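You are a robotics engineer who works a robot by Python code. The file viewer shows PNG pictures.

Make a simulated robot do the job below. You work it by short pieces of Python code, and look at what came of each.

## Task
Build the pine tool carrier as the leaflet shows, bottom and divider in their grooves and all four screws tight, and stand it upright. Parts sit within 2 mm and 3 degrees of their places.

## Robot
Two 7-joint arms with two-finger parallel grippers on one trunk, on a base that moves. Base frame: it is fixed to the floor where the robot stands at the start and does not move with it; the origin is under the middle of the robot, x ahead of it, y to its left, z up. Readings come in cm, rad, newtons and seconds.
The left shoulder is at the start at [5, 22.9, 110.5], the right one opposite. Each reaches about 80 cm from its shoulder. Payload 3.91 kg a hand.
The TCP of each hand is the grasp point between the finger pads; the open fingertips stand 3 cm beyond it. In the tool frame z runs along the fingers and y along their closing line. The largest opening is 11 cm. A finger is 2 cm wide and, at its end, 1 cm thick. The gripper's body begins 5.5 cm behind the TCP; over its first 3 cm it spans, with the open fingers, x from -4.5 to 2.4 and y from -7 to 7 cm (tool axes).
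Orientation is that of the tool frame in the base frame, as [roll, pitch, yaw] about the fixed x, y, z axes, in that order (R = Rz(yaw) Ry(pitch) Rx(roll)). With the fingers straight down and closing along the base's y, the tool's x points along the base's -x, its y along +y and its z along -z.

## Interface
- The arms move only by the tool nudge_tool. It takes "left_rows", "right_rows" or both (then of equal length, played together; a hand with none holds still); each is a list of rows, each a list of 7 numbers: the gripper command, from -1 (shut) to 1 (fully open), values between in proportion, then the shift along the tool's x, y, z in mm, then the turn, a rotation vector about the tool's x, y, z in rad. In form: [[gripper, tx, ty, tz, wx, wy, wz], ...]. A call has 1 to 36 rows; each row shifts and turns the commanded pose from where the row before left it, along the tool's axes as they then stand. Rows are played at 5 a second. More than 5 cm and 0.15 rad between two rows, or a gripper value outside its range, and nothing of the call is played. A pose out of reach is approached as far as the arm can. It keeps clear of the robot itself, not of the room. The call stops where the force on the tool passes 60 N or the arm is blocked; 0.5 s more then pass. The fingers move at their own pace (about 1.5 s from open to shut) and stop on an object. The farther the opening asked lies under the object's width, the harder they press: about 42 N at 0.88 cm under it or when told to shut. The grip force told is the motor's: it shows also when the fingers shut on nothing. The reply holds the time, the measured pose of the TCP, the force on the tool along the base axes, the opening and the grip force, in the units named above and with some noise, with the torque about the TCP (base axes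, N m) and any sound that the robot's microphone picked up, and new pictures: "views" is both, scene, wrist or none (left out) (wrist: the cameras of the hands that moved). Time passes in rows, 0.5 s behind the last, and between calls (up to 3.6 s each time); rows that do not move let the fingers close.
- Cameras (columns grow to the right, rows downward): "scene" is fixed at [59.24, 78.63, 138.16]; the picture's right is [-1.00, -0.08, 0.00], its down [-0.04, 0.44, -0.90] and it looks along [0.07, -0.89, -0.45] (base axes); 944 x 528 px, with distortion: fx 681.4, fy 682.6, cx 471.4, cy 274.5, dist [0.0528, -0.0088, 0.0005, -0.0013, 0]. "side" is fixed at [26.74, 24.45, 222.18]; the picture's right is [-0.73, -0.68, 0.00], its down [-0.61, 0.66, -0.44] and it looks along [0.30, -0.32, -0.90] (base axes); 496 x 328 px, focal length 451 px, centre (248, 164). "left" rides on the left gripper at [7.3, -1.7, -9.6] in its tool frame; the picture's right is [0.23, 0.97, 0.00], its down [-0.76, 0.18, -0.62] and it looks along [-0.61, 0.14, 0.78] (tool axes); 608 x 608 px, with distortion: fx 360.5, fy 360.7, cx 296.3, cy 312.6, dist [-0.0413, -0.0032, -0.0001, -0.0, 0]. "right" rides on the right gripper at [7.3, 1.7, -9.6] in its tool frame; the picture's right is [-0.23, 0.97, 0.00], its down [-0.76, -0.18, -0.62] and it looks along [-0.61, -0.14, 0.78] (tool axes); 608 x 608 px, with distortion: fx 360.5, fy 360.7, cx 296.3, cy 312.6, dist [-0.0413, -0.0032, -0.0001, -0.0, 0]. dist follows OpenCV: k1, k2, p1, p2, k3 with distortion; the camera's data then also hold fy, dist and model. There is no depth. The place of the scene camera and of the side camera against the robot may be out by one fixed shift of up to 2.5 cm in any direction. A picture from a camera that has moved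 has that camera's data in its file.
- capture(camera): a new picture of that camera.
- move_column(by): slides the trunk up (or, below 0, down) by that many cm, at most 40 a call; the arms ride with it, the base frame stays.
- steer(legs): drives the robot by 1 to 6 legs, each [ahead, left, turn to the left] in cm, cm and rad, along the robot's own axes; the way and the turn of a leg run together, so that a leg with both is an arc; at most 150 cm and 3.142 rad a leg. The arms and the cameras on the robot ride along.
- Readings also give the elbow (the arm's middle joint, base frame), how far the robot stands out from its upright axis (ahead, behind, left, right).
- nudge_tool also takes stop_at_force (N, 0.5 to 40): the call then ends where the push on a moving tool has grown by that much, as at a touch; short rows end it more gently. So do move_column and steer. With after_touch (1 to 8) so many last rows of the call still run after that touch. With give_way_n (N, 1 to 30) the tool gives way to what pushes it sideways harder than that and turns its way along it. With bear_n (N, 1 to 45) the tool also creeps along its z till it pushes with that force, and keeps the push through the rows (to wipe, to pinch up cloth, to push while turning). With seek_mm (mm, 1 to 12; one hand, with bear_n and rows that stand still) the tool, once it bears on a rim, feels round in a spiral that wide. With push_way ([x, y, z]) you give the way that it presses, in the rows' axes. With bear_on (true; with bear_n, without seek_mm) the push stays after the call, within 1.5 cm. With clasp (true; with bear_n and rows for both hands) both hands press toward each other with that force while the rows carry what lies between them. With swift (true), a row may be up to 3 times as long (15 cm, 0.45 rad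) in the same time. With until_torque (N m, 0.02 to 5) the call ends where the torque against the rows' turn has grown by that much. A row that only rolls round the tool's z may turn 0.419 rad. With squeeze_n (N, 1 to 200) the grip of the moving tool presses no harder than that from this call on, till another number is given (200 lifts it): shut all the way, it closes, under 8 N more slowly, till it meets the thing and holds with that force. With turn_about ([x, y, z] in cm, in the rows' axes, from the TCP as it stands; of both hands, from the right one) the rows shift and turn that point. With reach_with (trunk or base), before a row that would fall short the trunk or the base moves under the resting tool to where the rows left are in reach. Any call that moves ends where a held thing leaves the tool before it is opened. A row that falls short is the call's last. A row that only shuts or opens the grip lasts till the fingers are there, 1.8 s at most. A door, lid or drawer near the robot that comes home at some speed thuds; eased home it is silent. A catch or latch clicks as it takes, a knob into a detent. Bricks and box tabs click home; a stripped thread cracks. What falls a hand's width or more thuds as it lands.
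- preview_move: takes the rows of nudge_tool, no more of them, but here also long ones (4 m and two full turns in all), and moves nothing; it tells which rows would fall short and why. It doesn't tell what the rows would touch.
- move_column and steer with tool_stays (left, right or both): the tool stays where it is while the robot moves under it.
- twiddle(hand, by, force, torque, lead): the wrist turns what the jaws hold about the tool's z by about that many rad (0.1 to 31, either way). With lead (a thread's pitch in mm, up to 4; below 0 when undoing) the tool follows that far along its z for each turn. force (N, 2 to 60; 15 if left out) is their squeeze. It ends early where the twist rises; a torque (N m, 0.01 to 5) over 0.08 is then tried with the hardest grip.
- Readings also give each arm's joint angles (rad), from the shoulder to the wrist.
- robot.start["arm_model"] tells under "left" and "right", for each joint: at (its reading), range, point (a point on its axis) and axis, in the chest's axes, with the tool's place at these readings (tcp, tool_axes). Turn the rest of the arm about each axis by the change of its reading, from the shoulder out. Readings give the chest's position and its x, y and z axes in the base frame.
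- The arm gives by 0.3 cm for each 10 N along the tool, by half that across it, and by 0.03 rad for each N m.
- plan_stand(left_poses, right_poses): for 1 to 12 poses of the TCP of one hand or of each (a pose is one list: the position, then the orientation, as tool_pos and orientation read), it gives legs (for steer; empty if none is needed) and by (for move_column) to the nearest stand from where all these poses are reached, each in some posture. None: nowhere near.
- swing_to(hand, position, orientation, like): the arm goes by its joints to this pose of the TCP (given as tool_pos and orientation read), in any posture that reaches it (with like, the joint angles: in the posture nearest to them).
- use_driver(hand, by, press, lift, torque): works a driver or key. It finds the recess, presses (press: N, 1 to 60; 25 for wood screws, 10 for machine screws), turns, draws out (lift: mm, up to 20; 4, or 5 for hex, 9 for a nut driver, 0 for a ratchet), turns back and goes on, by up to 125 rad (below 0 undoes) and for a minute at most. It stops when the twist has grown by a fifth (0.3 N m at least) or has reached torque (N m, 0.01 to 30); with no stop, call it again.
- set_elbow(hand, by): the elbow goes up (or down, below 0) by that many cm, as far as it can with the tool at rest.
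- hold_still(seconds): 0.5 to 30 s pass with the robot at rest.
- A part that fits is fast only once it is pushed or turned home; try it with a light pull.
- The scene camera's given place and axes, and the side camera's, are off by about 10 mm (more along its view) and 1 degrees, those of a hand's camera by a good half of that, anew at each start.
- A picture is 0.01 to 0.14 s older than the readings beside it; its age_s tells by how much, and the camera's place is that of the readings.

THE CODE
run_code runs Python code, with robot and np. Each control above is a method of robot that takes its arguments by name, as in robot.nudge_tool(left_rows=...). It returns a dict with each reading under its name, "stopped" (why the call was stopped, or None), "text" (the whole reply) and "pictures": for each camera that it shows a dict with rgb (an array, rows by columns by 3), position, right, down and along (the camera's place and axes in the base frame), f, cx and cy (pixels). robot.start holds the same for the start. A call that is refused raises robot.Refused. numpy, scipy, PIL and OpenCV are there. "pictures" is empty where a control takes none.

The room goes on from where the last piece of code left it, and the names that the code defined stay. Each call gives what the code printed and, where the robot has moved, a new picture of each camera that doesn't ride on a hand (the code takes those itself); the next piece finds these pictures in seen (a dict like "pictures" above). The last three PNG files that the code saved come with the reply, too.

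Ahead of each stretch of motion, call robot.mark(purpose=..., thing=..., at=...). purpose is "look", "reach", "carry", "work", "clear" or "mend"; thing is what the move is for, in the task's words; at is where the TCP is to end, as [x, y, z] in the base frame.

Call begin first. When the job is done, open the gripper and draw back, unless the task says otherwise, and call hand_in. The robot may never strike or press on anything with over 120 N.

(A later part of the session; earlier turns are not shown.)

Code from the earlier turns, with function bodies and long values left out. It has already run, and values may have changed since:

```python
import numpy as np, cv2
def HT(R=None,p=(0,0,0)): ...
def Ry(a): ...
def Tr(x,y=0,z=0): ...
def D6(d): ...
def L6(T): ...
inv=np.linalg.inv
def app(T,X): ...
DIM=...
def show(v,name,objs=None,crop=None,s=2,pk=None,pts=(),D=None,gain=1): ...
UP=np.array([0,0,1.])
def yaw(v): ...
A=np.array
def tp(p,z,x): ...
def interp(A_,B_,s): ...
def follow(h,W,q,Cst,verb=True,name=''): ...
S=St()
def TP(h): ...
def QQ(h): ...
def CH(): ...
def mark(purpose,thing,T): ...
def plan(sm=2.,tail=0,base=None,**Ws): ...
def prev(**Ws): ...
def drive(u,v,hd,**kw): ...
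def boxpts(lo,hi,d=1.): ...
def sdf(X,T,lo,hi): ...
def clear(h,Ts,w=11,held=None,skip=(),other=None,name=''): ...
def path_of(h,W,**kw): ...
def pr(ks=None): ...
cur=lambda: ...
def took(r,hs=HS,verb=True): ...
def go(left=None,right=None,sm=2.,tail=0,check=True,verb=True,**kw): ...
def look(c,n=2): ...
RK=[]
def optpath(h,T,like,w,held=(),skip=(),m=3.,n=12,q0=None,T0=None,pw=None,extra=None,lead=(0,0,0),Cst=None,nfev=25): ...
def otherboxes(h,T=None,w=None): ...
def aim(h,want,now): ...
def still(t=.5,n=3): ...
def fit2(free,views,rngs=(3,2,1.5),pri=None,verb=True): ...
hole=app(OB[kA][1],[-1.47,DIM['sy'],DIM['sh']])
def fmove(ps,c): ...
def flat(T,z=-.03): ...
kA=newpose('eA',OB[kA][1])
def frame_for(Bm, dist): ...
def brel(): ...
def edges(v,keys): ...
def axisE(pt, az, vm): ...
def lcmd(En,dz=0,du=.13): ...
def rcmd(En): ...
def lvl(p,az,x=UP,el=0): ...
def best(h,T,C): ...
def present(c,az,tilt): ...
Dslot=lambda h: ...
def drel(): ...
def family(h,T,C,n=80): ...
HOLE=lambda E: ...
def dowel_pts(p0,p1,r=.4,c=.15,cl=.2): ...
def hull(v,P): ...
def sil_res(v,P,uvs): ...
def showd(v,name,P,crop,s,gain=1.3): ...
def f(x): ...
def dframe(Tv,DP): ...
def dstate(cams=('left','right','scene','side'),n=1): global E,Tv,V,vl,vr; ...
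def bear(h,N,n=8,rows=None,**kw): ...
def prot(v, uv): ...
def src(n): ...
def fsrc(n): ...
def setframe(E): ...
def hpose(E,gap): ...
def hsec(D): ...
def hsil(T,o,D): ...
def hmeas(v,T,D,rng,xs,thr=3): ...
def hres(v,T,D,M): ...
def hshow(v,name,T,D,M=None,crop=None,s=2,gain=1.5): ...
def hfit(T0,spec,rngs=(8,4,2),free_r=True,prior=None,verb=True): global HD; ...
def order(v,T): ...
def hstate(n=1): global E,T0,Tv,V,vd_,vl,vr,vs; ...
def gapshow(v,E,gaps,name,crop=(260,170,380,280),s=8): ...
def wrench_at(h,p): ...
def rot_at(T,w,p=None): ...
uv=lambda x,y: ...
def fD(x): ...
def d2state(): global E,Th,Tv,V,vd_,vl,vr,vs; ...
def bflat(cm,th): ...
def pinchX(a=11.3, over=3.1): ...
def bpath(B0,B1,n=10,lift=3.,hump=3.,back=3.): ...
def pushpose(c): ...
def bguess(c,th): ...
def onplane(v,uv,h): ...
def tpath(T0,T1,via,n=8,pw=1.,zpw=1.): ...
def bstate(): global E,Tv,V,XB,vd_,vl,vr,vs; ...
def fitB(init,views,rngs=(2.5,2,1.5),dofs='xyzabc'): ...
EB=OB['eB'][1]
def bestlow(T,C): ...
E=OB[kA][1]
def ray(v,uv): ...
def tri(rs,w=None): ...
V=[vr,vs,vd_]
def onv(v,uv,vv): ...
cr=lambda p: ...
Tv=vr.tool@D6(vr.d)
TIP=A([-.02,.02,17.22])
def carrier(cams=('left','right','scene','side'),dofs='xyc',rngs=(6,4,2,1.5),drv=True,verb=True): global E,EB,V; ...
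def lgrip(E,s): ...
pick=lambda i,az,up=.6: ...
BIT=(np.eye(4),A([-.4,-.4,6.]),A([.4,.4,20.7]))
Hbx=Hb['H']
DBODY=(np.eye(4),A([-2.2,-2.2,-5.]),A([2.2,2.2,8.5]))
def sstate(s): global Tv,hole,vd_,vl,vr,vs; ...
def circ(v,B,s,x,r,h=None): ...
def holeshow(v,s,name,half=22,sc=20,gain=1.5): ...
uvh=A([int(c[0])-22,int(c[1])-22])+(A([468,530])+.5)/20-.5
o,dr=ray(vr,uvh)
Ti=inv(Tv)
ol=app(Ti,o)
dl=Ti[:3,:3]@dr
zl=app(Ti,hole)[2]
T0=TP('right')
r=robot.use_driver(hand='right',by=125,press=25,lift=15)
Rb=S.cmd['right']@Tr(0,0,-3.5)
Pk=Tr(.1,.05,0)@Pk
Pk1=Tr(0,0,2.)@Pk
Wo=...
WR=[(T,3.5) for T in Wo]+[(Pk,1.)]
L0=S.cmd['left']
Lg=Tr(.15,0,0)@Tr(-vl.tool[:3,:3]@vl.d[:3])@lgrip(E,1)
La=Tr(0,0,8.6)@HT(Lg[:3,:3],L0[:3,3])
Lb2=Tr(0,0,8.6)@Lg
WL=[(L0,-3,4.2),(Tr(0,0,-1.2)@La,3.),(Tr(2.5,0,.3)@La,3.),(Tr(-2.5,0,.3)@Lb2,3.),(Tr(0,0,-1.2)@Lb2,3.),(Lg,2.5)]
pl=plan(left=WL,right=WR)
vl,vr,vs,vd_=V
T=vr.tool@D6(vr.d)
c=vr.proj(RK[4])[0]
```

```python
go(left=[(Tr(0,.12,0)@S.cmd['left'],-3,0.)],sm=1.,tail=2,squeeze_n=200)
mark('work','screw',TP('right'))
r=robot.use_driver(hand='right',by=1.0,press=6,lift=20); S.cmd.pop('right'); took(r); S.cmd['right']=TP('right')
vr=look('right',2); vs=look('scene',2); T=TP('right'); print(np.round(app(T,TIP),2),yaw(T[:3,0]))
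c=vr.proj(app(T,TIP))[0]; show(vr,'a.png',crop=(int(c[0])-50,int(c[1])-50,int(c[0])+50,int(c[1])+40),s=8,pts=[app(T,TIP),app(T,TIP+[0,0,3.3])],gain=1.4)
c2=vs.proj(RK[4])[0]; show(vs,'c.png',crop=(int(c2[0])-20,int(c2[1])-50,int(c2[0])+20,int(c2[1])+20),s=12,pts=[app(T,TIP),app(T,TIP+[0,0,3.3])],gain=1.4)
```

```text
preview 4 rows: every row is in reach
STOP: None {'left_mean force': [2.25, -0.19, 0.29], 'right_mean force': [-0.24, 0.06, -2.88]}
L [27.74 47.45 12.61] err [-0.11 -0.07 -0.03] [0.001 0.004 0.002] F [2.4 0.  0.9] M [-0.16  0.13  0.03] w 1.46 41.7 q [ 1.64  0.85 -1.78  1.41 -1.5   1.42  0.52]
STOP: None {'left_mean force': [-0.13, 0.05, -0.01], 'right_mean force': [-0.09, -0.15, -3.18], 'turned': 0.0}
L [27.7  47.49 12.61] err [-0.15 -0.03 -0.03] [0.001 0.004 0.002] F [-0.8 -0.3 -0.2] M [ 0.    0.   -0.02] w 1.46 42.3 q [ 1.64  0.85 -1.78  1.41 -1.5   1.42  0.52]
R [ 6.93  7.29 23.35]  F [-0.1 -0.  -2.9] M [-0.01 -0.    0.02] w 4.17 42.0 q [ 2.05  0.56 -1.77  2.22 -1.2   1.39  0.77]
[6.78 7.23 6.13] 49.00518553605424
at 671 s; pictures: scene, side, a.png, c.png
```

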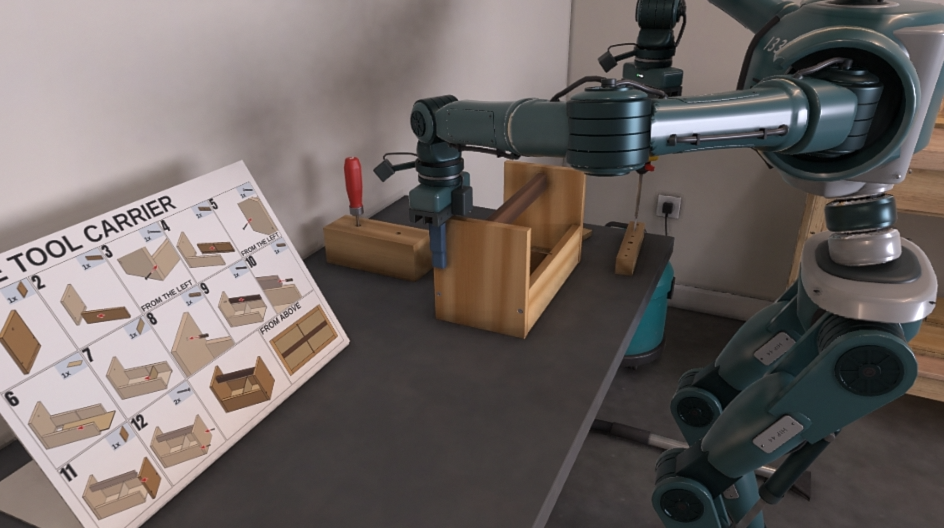

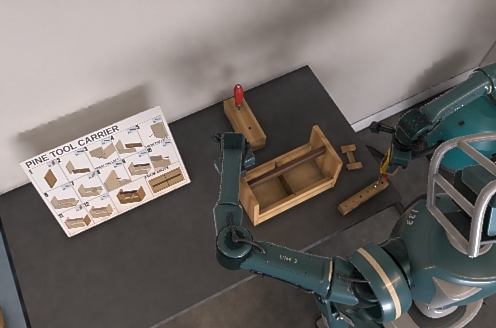

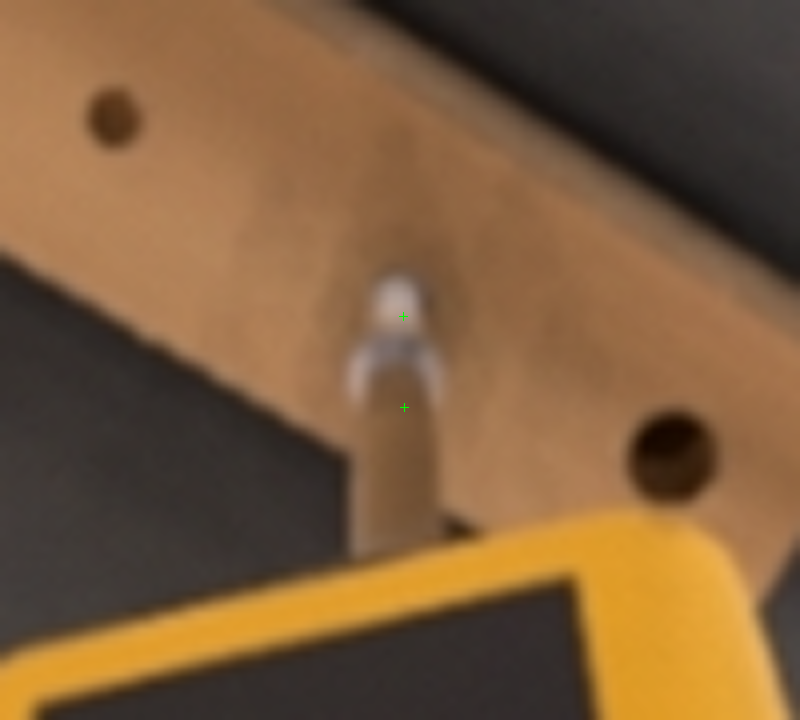

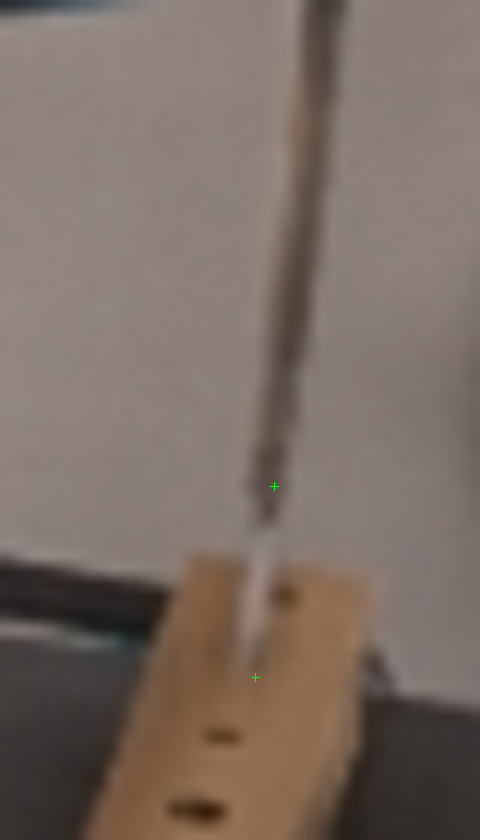

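```python
def intool(v,uv,z,T=None):
    T=v.tool@D6(v.d) if T is None else T; o,dr=ray(v,uv); Ti=inv(T); ol=app(Ti,o); dl=Ti[:3,:3]@dr; return ol+dl*(z-ol[2])/dl[2]
org=A([int(c[0])-50,int(c[1])-50]); cv_=lambda p:org+(A(p)+.5)/8-.5
h_new=intool(vr,cv_((397,377)),17.2); h_old=intool(vr,cv_((404,405)),17.2); p_new=intool(vr,cv_((398,290)),20.5); p_old=intool(vr,cv_((402,314)),20.5); print(h_new,h_old,p_new,p_old)
show(vr,'a.png',s=1.5)
TIP0=TIP.copy(); TIP=TIP0+(h_new-h_old); PT=TIP0+[0,0,3.3]+(p_new-p_old); print(TIP,PT)
carrier(('left','scene','side'),verb=False); pr([kA,'eB'])
R0=S.cmd['right']; Rl=Tr(0,0,3.0)@R0
def spose(s,back): return tp(app(EB,[-1.5-back,s*DIM['sy'],DIM['sh']]),EB[:3,0],UP)@HT(Ry(-.5))@Tr(-PT)
Sp=Tr(0.05,0,.0)@spose(-1,.65); Sp0=Sp@Tr(0,0,-1.2); print(Sp.round(3))
Wo=optpath('right',Sp0,[.89,.65,-1.32,.75,-.19,1.47,-2.07],4.2,[BIT],m=3.5,T0=Rl,lead=(0,0,20),extra={**otherboxes('left'),'H':Hbx},nfev=60,n=14)
print([np.round(app(T,PT),1).tolist() for T in Wo])
W=[(Tr(0,0,1.2)@R0,1.2),(Rl,2.)]+[(T,2.7) for T in Wo]+[(Sp,1.)]
Ts=path_of('right',W); clear('right',Ts[3:-3],w=4.2,held=BIT); clear('right',Ts,w=4.2,held=DBODY); print('H',min(sdf(app(T,boxpts(BIT[1],BIT[2])),*Hbx).min() for T in Ts))
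Q=follow('right',[R0,Rl]+Wo+[Sp,Sp@Tr(0,0,5)],QQ('right'),CH()); prev(right=W+[Sp@Tr(0,0,5.2)])
```

```text
[ 0.237  0.021 17.2  ] [ 0.003  0.027 17.2  ] [ 0.218  0.03  20.5  ] [ 0.003  0.017 20.5  ]
[ 0.214  0.015 17.22 ] [ 0.195  0.032 20.52 ]
eA10 [21.496 46.629 -0.03 ] -89.36 up [0. 0. 1.]
eB [21.719 19.592 -0.04 ] 90.84 up [ 0.001 -0.     1.   ]
[[-0.     1.    -0.015 28.83 ]
 [ 0.008  0.015  1.    -2.982]
 [ 1.     0.    -0.008  4.537]
 [ 0.     0.     0.     1.   ]]
opt cost 20.97 q1 [ 0.9   0.67 -1.32  0.78 -0.19  1.45 -2.06]
[[3.4, 9.5, 7.5], [0.2, 11.3, 8.7], [-2.6, 13.0, 9.8], [-5.0, 14.6, 10.7], [-7.1, 15.9, 11.4], [-8.6, 17.1, 12.0], [-9.5, 18.2, 12.4], [-9.6, 19.1, 12.5], [-8.7, 19.9, 12.4], [-6.3, 20.4, 11.8], [-2.0, 20.6, 10.7], [4.9, 20.4, 9.0], [15.5, 19.3, 6.8], [28.6, 16.3, 4.6]]
clear right  [('held', 'eB', -0.7, 21), ('held', 'sA', 0.3, 20), ('held', 'rack', 0.7, 0), ('held', 'sB', 2.9, 23), ('body', 'table', 2.9, 16)]
clear right  [('held', 'rack', 1.7, 19), ('held', 'table', 2.3, 29), ('body', 'table', 2.9, 19), ('fing', 'rack', 3.4, 19), ('fing', 'table', 3.5, 29)]
H 3.23329295610802
 right err 0.000 jump 0.14 marg [0.87 0.97 0.8  0.29 1.67 0.55 0.99] q [ 0.82  0.6  -1.15  0.9  -0.35  1.3  -1.99] elbow [  3. -24.  17.]
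preview 30 rows: every row is in reach
at 671 s; pictures: scene, side, a.png
```

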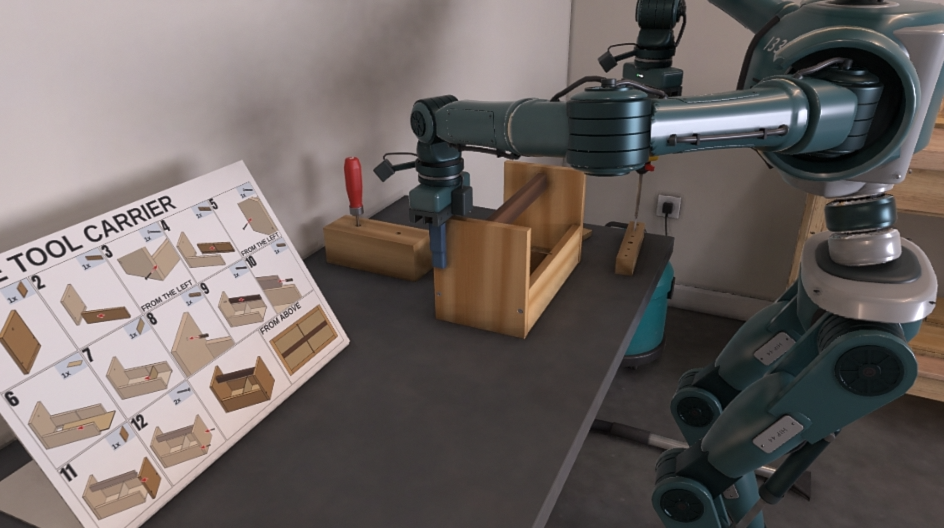

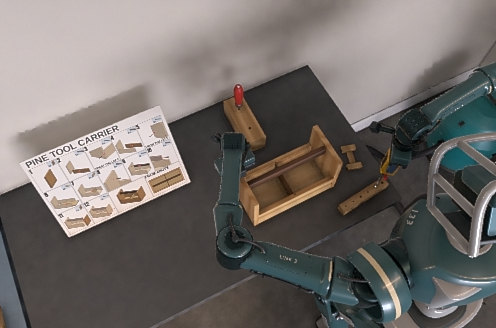

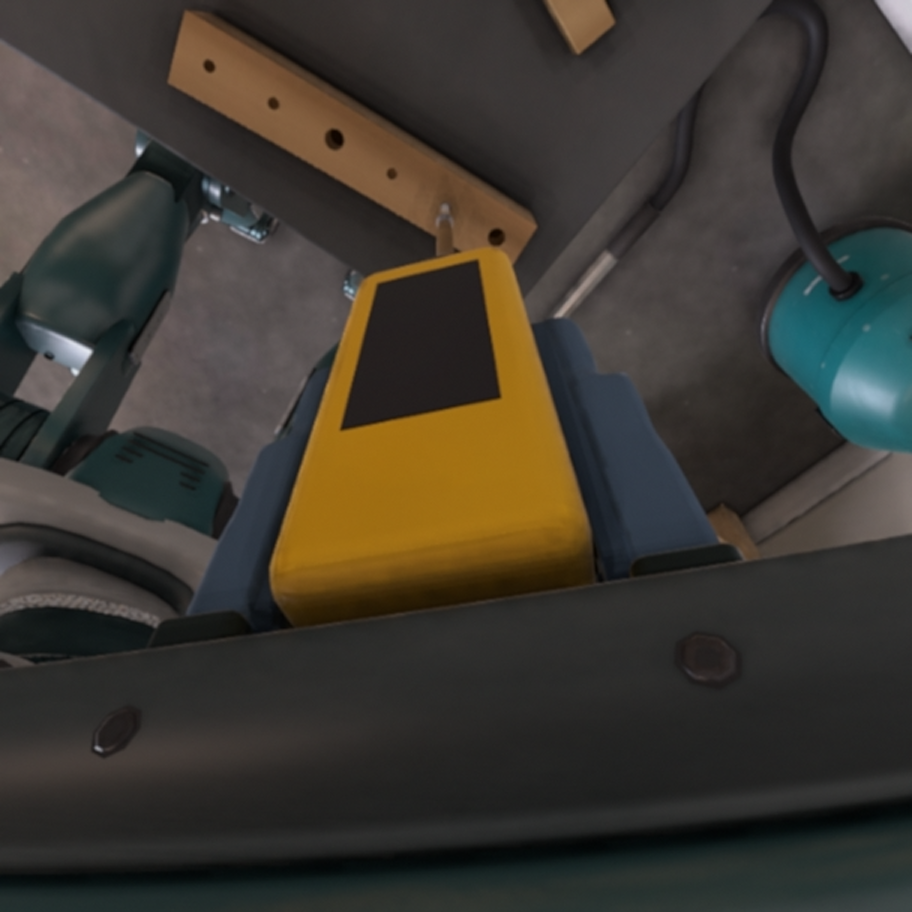

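```python
def ppath(T0,T1,lead,via,n=14,pw=1.):
    p0=app(T0,lead); p1=app(T1,lead); out=[]
    for s in np.linspace(0,1,n+1)[1:]:
        R=interp(T0,T1,s**pw)[:3,:3]; p=p0*(1-s)+p1*s+4*s*(1-s)*A(via,float); out.append(HT(R,p-R@A(lead)))
    return out
Wo=ppath(Rl,Sp0,PT,(0,-1,4.))
print([np.round(T[:3,3]).tolist() for T in Wo])
W=[(Tr(0,0,1.2)@R0,1.2),(Rl,2.)]+[(T,2.7) for T in Wo]+[(Sp,1.)]
Ts=path_of('right',W); clear('right',Ts[3:-3],w=4.2,held=BIT); clear('right',Ts,w=4.2,held=DBODY,other=([TP('left')],1.5)); print('H',min(sdf(app(T,boxpts(BIT[1],BIT[2])),*Hbx).min() for T in Ts))
Q=follow('right',[R0,Rl]+Wo+[Sp,Sp@Tr(0,0,5)],QQ('right'),CH()); print([np.round(q,1).tolist() for q in Q[::4]]); prev(right=W+[Sp@Tr(0,0,5.2)])
```

```text
[[8.0, 5.0, 27.0], [9.0, 4.0, 28.0], [10.0, 2.0, 28.0], [11.0, 0.0, 27.0], [12.0, -1.0, 26.0], [13.0, -2.0, 25.0], [15.0, -4.0, 24.0], [16.0, -4.0, 22.0], [18.0, -5.0, 19.0], [20.0, -6.0, 17.0], [22.0, -6.0, 14.0], [24.0, -5.0, 11.0], [27.0, -5.0, 8.0], [29.0, -4.0, 5.0]]
clear right  [('held', 'rack', 0.7, 0), ('held', 'eB', 2.0, 15), ('held', 'sB', 3.6, 15), ('held', 'bot', 4.2, 15), ('held', 'table', 4.5, 15)]
clear right  [('held', 'table', 2.3, 21), ('fing', 'table', 3.5, 21)]
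H 3.9175849490575367
 right err 0.000 jump 0.22 marg [0.87 0.97 0.8  0.21 1.64 0.55 0.95] q [ 0.86  0.61 -1.25  0.9  -0.27  1.29 -2.02] elbow [  3. -24.  18.]
[[2.0, 0.6, -1.8, 2.2, -1.2, 1.4, 0.8], [2.1, 0.8, -1.7, 2.3, -1.2, 1.4, 0.6], [2.0, 1.1, -1.6, 2.3, -1.2, 1.3, 0.3], [1.8, 1.3, -1.5, 2.3, -1.2, 1.1, -0.1], [1.5, 1.4, -1.5, 2.1, -1.0, 0.9, -0.6], [1.3, 1.3, -1.5, 1.9, -0.7, 0.8, -1.2], [1.0, 1.1, -1.4, 1.6, -0.3, 1.0, -1.7], [0.9, 0.8, -1.3, 1.0, -0.2, 1.3, -2.0], [0.9, 0.6, -1.2, 0.9, -0.3, 1.3, -2.0]]
preview 22 rows: every row is in reach
at 671 s; pictures: scene, side
```

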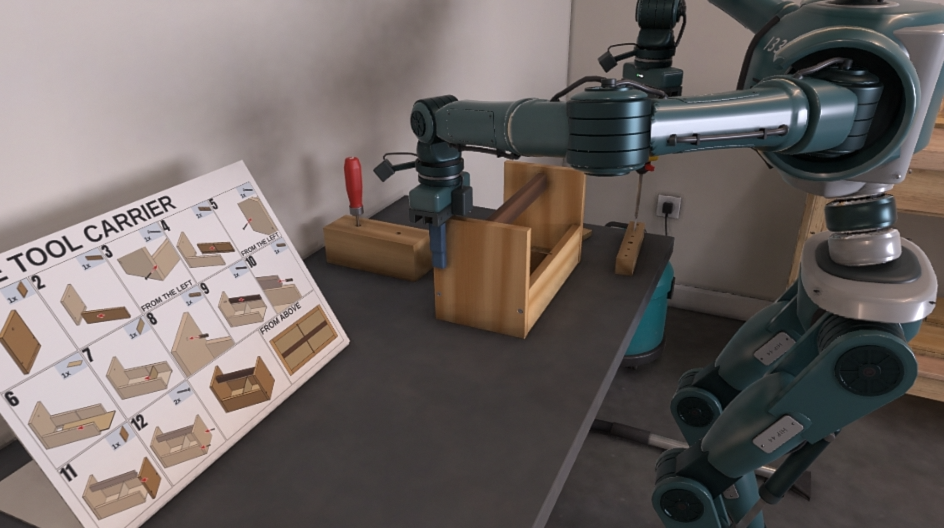

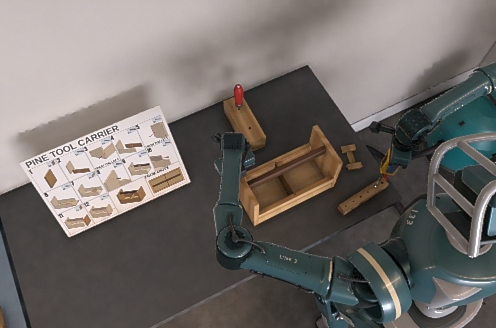

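```python
mark('carry','screw',Sp)
go(right=W)
still(.5,2); carrier(); vl,vr,vs,vd_=V; Tv=vr.tool@D6(vr.d); print(np.round(vr.d,3))
hole=app(EB,[-1.5,-DIM['sy'],DIM['sh']]); print('point - hole',np.round(app(Tv,PT)-hole,3),np.round(app(TP('right'),PT)-hole,3),'axis',np.round(EB[:3,:3].T@Tv[:3,2],3))
c=vr.proj(hole)[0]; org=A([int(c[0])-22,int(c[1])-18]); gap=app(inv(Tv),hole)[2]-PT[2]
show(vr,'a.png',crop=(*org,org[0]+44,org[1]+44),s=20,pts=[app(Tv,PT),app(Tv,PT+[0,0,gap]),app(Tv,TIP)],gain=1.4); show(vr,'b.png',cur(),s=1.5,gain=1.2); holeshow(vr,1,'c.png',sc=14)
```

```text
preview 21 rows: every row is in reach
R [28.77 -2.83  4.73] err [-0.06  0.16  0.19] [-0.007  0.001 -0.003] F [ 0.6  0.3 -3.7] M [-0.02  0.   -0.02] w 4.17 41.8 q [ 0.98  0.69 -1.51  0.84 -0.05  1.38 -2.12]
{'left': array([-1. ,  0.2,  0.1]), 'right': array([ 0.1, -0.1, -3.2])}
fit [('left', 418, 0.12), ('right', 173, 0.21), ('scene', 166, 0.25), ('side', 119, 0.17)]
eA10 [21.483 46.693 -0.03 ] -89.33 up [0. 0. 1.]
   sd xyc [0.015 0.027 0.001]
[ 0.036 -0.034 -0.226  0.     0.001 -0.001]
point - hole [ 0.097 -0.836  0.16 ] [ 0.131 -0.609  0.105] axis [ 1.    -0.002 -0.006]
at 677 s; pictures: scene, side, a.png, b.png, c.png
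```

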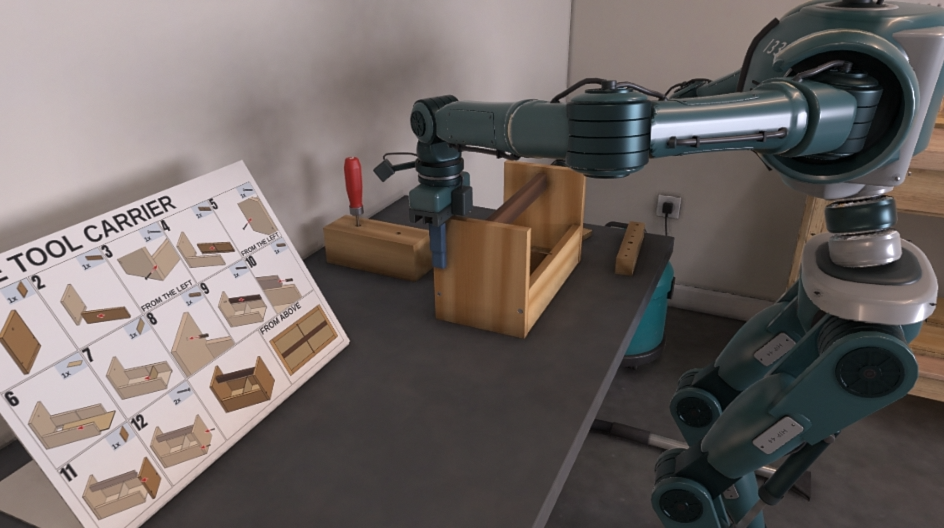

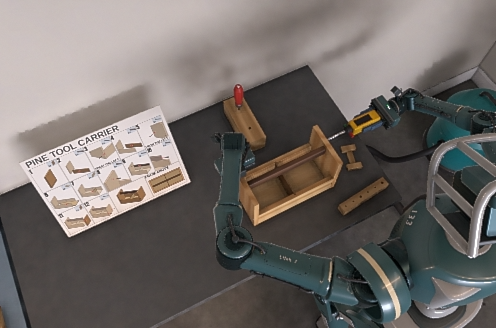

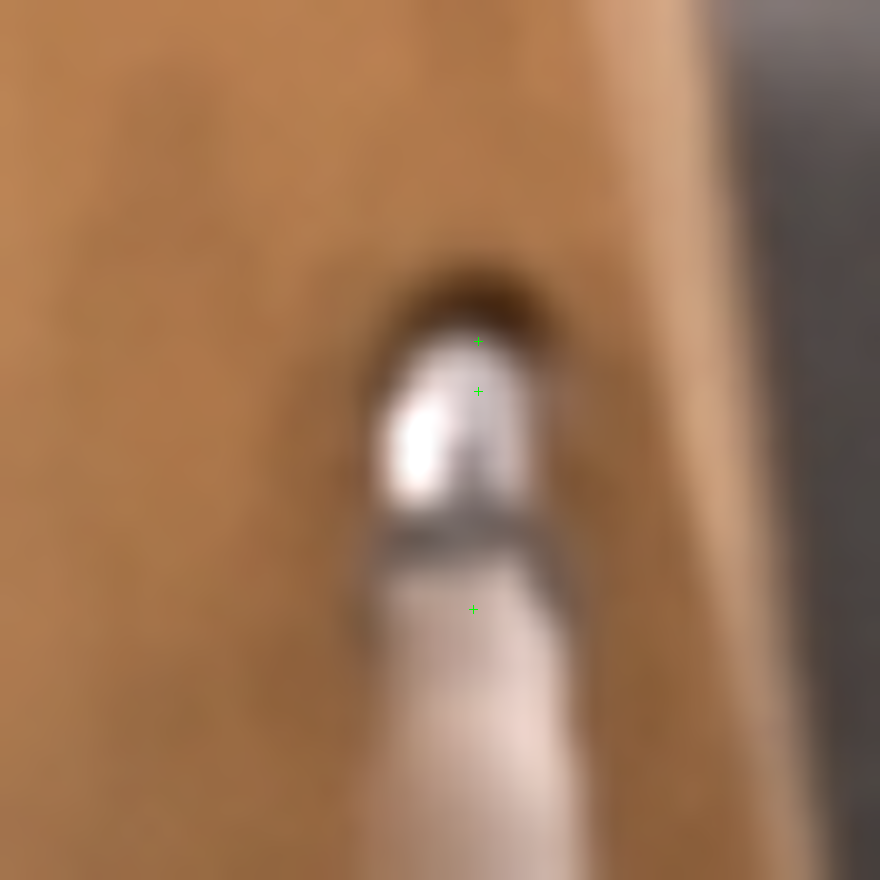

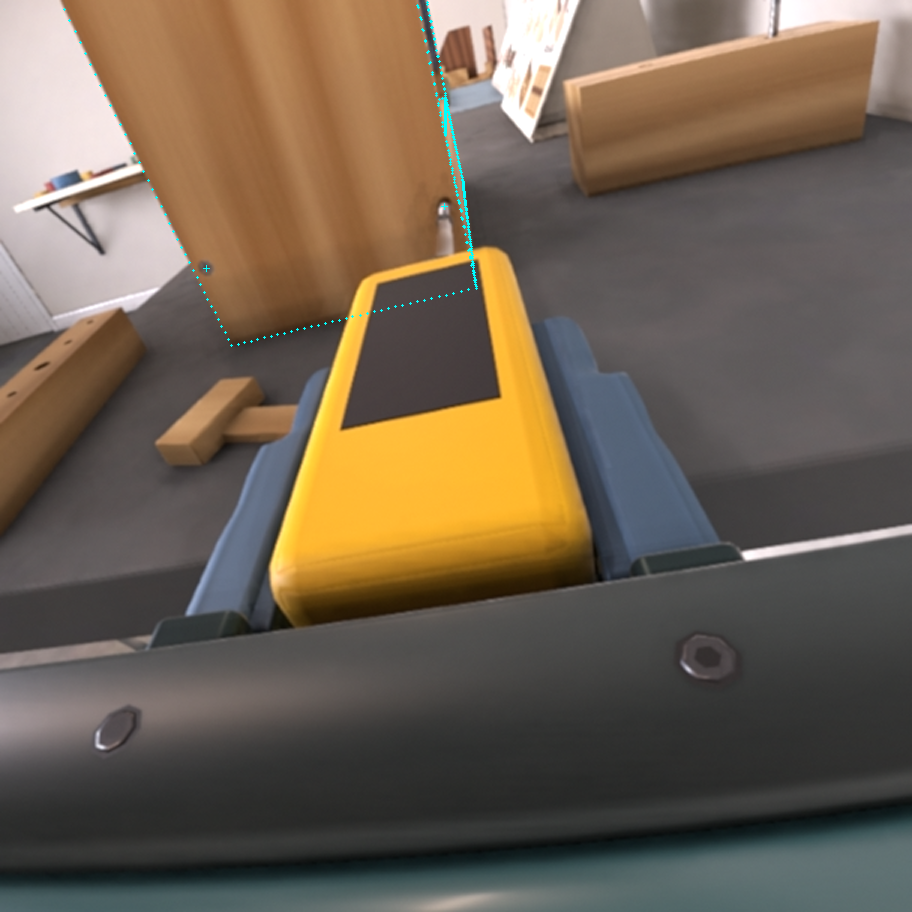

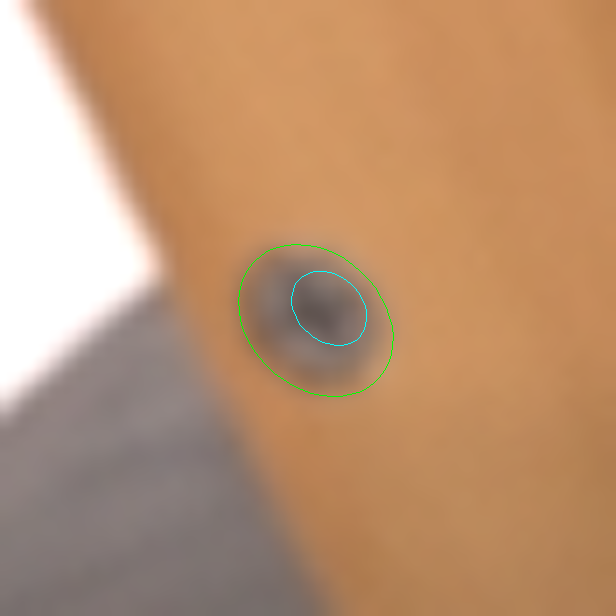

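```python
import inspect
print(tp(TP('right')), tp(S.cmd['right']))
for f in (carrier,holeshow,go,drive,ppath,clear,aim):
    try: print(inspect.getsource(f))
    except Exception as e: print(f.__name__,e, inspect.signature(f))
```

```text
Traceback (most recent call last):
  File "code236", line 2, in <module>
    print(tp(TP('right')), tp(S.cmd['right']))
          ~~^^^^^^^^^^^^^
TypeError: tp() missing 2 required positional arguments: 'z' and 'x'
at 677 s; pictures: none, as the robot has not moved
```

```python
import inspect
print(D6(TP('right')) if callable(D6) else '')
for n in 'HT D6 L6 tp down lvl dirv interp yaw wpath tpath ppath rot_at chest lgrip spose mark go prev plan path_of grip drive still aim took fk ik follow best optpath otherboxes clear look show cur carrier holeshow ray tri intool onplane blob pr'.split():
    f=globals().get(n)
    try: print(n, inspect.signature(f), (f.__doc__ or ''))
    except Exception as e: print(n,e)
```

```text
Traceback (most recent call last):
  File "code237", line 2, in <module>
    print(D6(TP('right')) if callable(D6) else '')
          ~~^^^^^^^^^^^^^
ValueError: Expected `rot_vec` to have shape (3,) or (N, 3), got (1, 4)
at 677 s; pictures: none, as the robot has not moved
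```

```python
import inspect
print(np.round(TP('right'),3))
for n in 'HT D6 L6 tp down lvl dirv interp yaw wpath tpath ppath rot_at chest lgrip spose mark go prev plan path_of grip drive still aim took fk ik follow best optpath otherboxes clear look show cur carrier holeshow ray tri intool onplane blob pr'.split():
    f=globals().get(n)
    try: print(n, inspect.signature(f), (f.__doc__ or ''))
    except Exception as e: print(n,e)
```

```text
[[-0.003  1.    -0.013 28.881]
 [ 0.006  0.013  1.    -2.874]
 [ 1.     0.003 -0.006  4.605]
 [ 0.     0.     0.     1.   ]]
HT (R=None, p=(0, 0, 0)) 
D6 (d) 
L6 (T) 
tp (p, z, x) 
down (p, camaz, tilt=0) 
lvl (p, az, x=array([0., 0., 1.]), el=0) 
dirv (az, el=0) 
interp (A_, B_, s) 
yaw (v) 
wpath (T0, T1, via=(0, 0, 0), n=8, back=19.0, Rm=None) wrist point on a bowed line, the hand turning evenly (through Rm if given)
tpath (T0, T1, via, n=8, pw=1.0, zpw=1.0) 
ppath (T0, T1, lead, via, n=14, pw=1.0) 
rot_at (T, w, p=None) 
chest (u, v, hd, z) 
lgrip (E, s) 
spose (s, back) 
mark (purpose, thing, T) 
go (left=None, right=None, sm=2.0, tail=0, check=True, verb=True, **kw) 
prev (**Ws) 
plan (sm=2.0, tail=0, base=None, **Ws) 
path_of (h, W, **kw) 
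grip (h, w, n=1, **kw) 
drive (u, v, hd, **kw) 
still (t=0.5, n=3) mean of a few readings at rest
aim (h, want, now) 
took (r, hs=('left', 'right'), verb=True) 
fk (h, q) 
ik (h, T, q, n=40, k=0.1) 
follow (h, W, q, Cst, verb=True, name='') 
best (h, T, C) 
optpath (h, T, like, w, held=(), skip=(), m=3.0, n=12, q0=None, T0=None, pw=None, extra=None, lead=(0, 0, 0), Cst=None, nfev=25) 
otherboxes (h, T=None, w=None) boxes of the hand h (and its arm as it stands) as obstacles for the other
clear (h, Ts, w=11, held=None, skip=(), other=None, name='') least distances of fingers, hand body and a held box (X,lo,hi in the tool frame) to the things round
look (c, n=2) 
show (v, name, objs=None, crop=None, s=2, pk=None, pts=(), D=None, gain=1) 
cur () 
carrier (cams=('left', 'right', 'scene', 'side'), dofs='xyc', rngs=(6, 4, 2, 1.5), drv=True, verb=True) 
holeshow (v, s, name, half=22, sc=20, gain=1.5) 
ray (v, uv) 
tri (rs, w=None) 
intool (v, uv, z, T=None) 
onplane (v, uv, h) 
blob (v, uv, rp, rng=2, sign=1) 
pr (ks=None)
at 677 s; pictures: none, as the robot has not moved
```

```python
still()
print(np.round(TP('right'),3)); print(np.round(S.cmd['right'],3))
carrier()
holeshow(V[1],-1,'a.png')
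T=TP('right')
print('PT in EB', np.round(app(inv(EB)@T,np.array(PT)),3))
print('TIP in EB', np.round(app(inv(EB)@T,np.array(TIP)),3))
print(np.round(EB,3))
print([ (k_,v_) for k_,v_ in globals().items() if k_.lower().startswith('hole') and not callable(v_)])
show(V[1],'b.png',None,None,2)
```

```text
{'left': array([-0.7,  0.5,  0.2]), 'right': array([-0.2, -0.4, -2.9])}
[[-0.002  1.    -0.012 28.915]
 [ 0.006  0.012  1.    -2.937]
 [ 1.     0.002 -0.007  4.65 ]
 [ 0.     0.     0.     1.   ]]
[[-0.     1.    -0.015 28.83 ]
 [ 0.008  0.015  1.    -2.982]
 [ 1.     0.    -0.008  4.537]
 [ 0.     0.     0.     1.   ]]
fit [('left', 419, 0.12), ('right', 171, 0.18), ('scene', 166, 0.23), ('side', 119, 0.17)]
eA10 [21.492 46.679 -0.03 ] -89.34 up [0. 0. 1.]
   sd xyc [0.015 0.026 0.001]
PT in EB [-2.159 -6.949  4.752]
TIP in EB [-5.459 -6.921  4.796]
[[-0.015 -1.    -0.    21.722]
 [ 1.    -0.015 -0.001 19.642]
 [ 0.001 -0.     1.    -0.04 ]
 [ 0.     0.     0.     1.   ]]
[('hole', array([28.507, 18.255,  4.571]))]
at 678 s; pictures: scene, side, a.png, b.png
```

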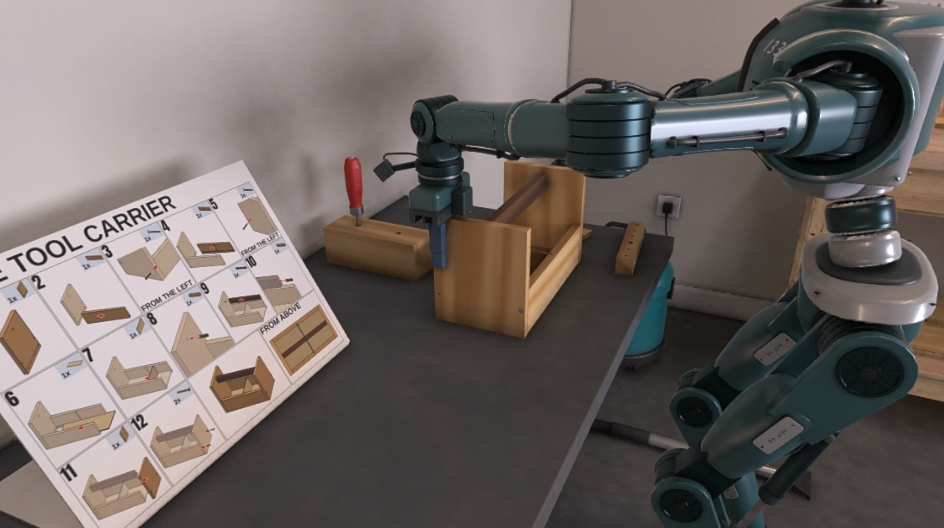

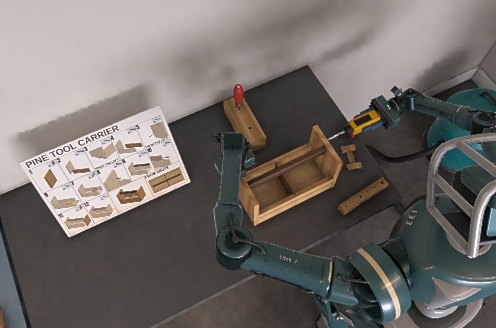

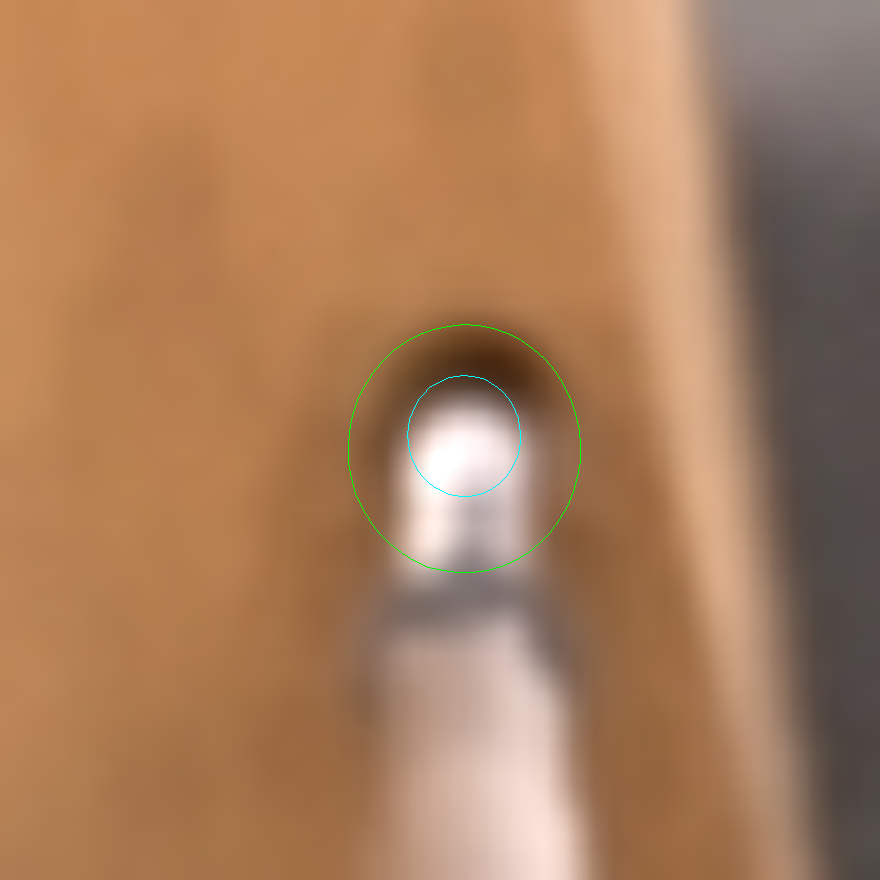

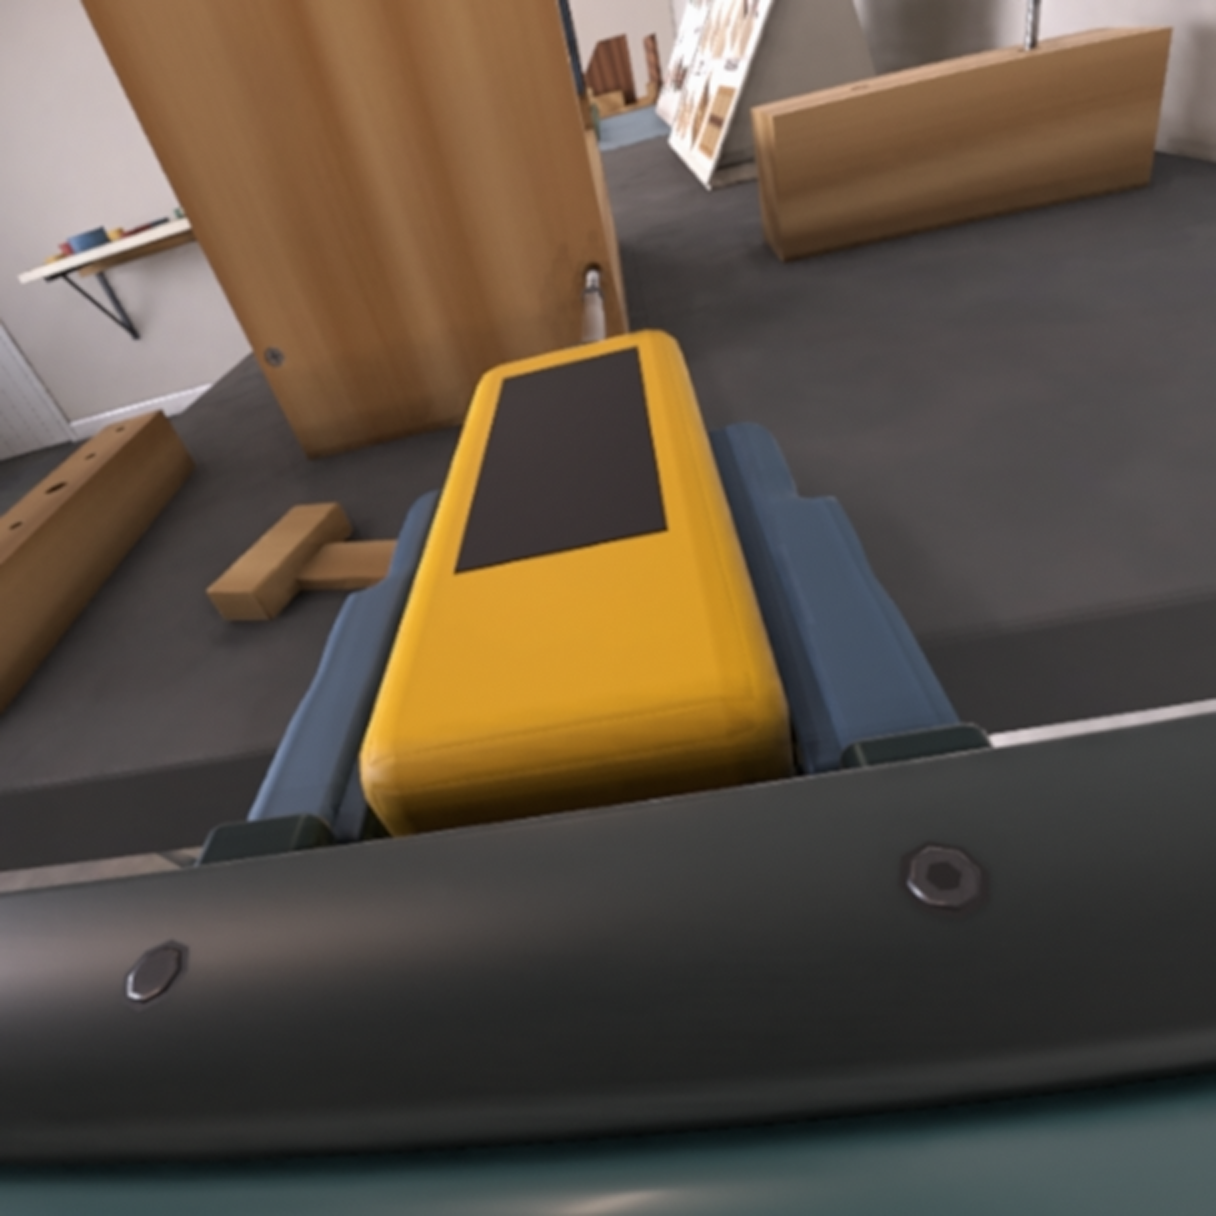

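```python
T1=S.cmd['right']@Tr(-0.2,0,0.25)
mark('carry','screw',T1)
r=go(right=[(T1,-2,None)],tail=1) if False else None
import traceback
try:
    print(S.__dict__.keys() if hasattr(S,'__dict__') else S)
    print({k_:v_ for k_,v_ in S.__dict__.items() if k_ in ('g','w','open','grip')})
except Exception: traceback.print_exc()
import dis,io
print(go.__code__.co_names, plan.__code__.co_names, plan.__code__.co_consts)
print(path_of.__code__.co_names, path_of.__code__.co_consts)
```

```text
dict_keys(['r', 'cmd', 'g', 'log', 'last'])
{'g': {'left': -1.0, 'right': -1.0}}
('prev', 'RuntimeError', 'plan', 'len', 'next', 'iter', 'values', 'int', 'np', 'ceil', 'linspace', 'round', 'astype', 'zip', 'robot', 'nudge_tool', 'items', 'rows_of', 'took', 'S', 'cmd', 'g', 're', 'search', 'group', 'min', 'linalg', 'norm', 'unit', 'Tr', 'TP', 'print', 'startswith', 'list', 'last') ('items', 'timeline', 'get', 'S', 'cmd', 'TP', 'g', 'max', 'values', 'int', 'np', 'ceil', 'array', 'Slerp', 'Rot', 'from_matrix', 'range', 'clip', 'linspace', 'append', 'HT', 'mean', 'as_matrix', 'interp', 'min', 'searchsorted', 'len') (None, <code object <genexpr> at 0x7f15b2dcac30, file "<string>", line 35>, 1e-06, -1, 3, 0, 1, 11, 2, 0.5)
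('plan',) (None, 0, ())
at 678 s; pictures: none, as the robot has not moved
```

```python
for op in (None,0):
    try:
        P_=plan(right=[(T1,-2,op)],tail=1)
        print(op, {h:(len(x[0]),x[1]) for h,x in P_.items()})
    except Exception as e:
        traceback.print_exc()
```

```text
Traceback (most recent call last):
  File "code241", line 3, in <module>
    P_=plan(right=[(T1,-2,op)],tail=1)
  File "<string>", line 34, in plan
  File "code42", line 7, in timeline
    ts.append(ts[-1]+(-v if v<0 else max(p/v,r/min(.135,.05*v),1e-3))); Ts.append(w[0]); gs.append(G(w[2]) if len(w)>2 else gs[-1])
                                                                                                   ~^^^^^^
  File "<string>", line 63, in G
TypeError: unsupported operand type(s) for /: 'NoneType' and 'float'
0 {'right': (6, [-1.0, -1.0, -1.0, -1.0, -1.0])}
at 678 s; pictures: none, as the robot has not moved
```

```python
mark('carry','screw',T1)
r=go(right=[(T1,-2)],tail=1)
still(); carrier()
T=TP('right')
print(np.round(T,3))
print('PT in EB', np.round(app(inv(EB)@T,np.array(PT)),3), np.round(app(inv(EB),hole),3))
holeshow(V[1],-1,'a.png')
```

```text
preview 4 rows: every row is in reach
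R [28.71 -2.67  4.29] err [-0.12  0.07 -0.05] [ 0.003 -0.001 -0.001] F [-0.  -0.8 -3. ] M [-0.06 -0.    0.02] w 4.17 41.8 q [ 0.97  0.67 -1.5   0.83 -0.04  1.39 -2.12]
{'left': array([-0.8, -0.1,  0.2]), 'right': array([-0.1, -0.1, -3.2])}
fit [('left', 426, 0.13), ('right', 145, 0.23), ('scene', 166, 0.25), ('side', 119, 0.17)]
eA10 [21.479 46.67  -0.03 ] -89.28 up [0. 0. 1.]
   sd xyc [0.016 0.026 0.001]
[[-0.002  1.    -0.014 28.714]
 [ 0.007  0.014  1.    -2.663]
 [ 1.     0.002 -0.007  4.297]
 [ 0.     0.     0.     1.   ]]
PT in EB [-1.881 -6.691  4.386] [-1.483 -6.743  4.612]
at 681 s; pictures: scene, side, a.png
```

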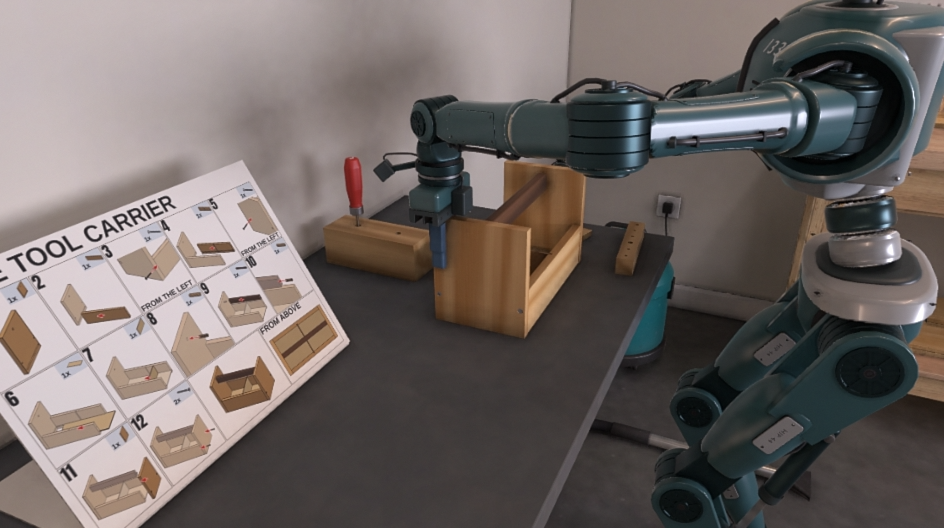

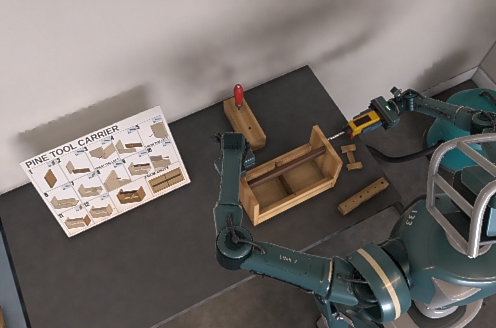

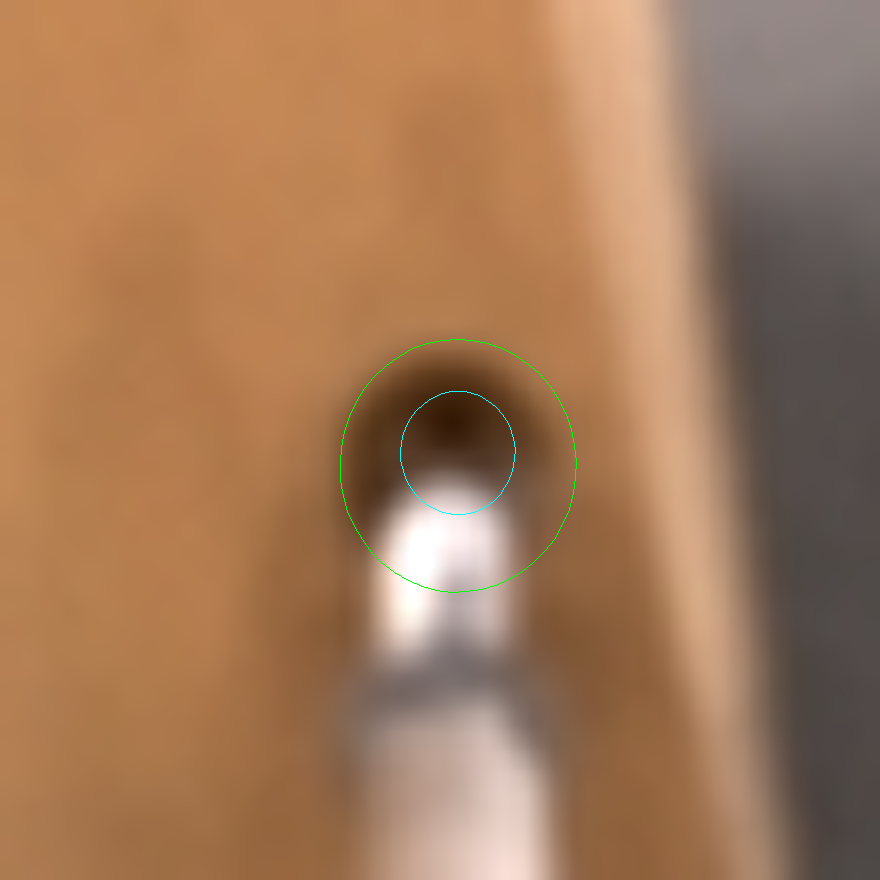

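```python
Tb=TP('right')
mark('work','screw',Tb@Tr(0,0,4.0))
r=robot.use_driver(hand='right',by=125,press=25,lift=15)
print(r['text'])
S.cmd.pop('right'); took(r); S.cmd['right']=TP('right')
print('advance',np.round((inv(Tb)@TP('right'))[:3,3],2))
v=look('right'); show(v,'b.png',None,None,2)
```

```text
clock: 708.9
left_tool_pos: [70.33, -14.84, 94.69]
left_orientation: [3.141, 0.006, -0.339]
left_force: [4.0, 7.2, 0.3]
left_wrist_torque: [0.03, 0.11, 0.05]
left_width: 1.46
left_gripper_force: 42.3
left_joint angles: [1.644, 0.852, -1.777, 1.407, -1.496, 1.435, 0.518]
left_elbow: [49.54, 6.15, 117.96]
right_tool_pos: [55.25, -58.59, 86.83]
right_orientation: [2.123, -1.526, 2.236]
right_force: [-1.8, -2.5, -2.8]
right_wrist_torque: [-0.06, -0.03, 0.1]
right_width: 4.17
right_gripper_force: 41.1
right_joint angles: [0.944, 0.665, -1.431, 0.951, -0.113, 1.244, -2.115]
right_elbow: [22.29, -74.65, 101.9]
trunk travel left (down, up): [-38.6, 11.7]
robot x, y, heading: [9.87, -28.26, -0.313]
stands out: [63.4, 29.5, 51.6, 46.6]
chest position: [10.07, -28.25, 116.54]
chest axes: [[0.9517, -0.3072, -0.0003], [0.3072, 0.9517, -0.0004], [0.0004, 0.0003, 1.0]]
turned: 0.0
stopped: the driver has come to a stand: the screw is home, or wants a harder push
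STOP: the driver has come to a stand: the screw is home, or wants a harder push {'turned': 0.0}
L [27.69 47.66 12.65] err [-0.16  0.13  0.01] [-0.001  0.006  0.006] F [1.3 8.1 0.3] M [-0.01  0.11  0.05] w 1.46 42.3 q [ 1.64  0.85 -1.78  1.41 -1.5   1.44  0.52]
R [28.72  1.39  4.79]  F [-0.8 -3.  -2.8] M [-0.05 -0.05  0.1 ] w 4.17 41.1 q [ 0.94  0.66 -1.43  0.95 -0.11  1.24 -2.12]
advance [0.52 0.06 4.05]
at 709 s; pictures: scene, side, b.png
```

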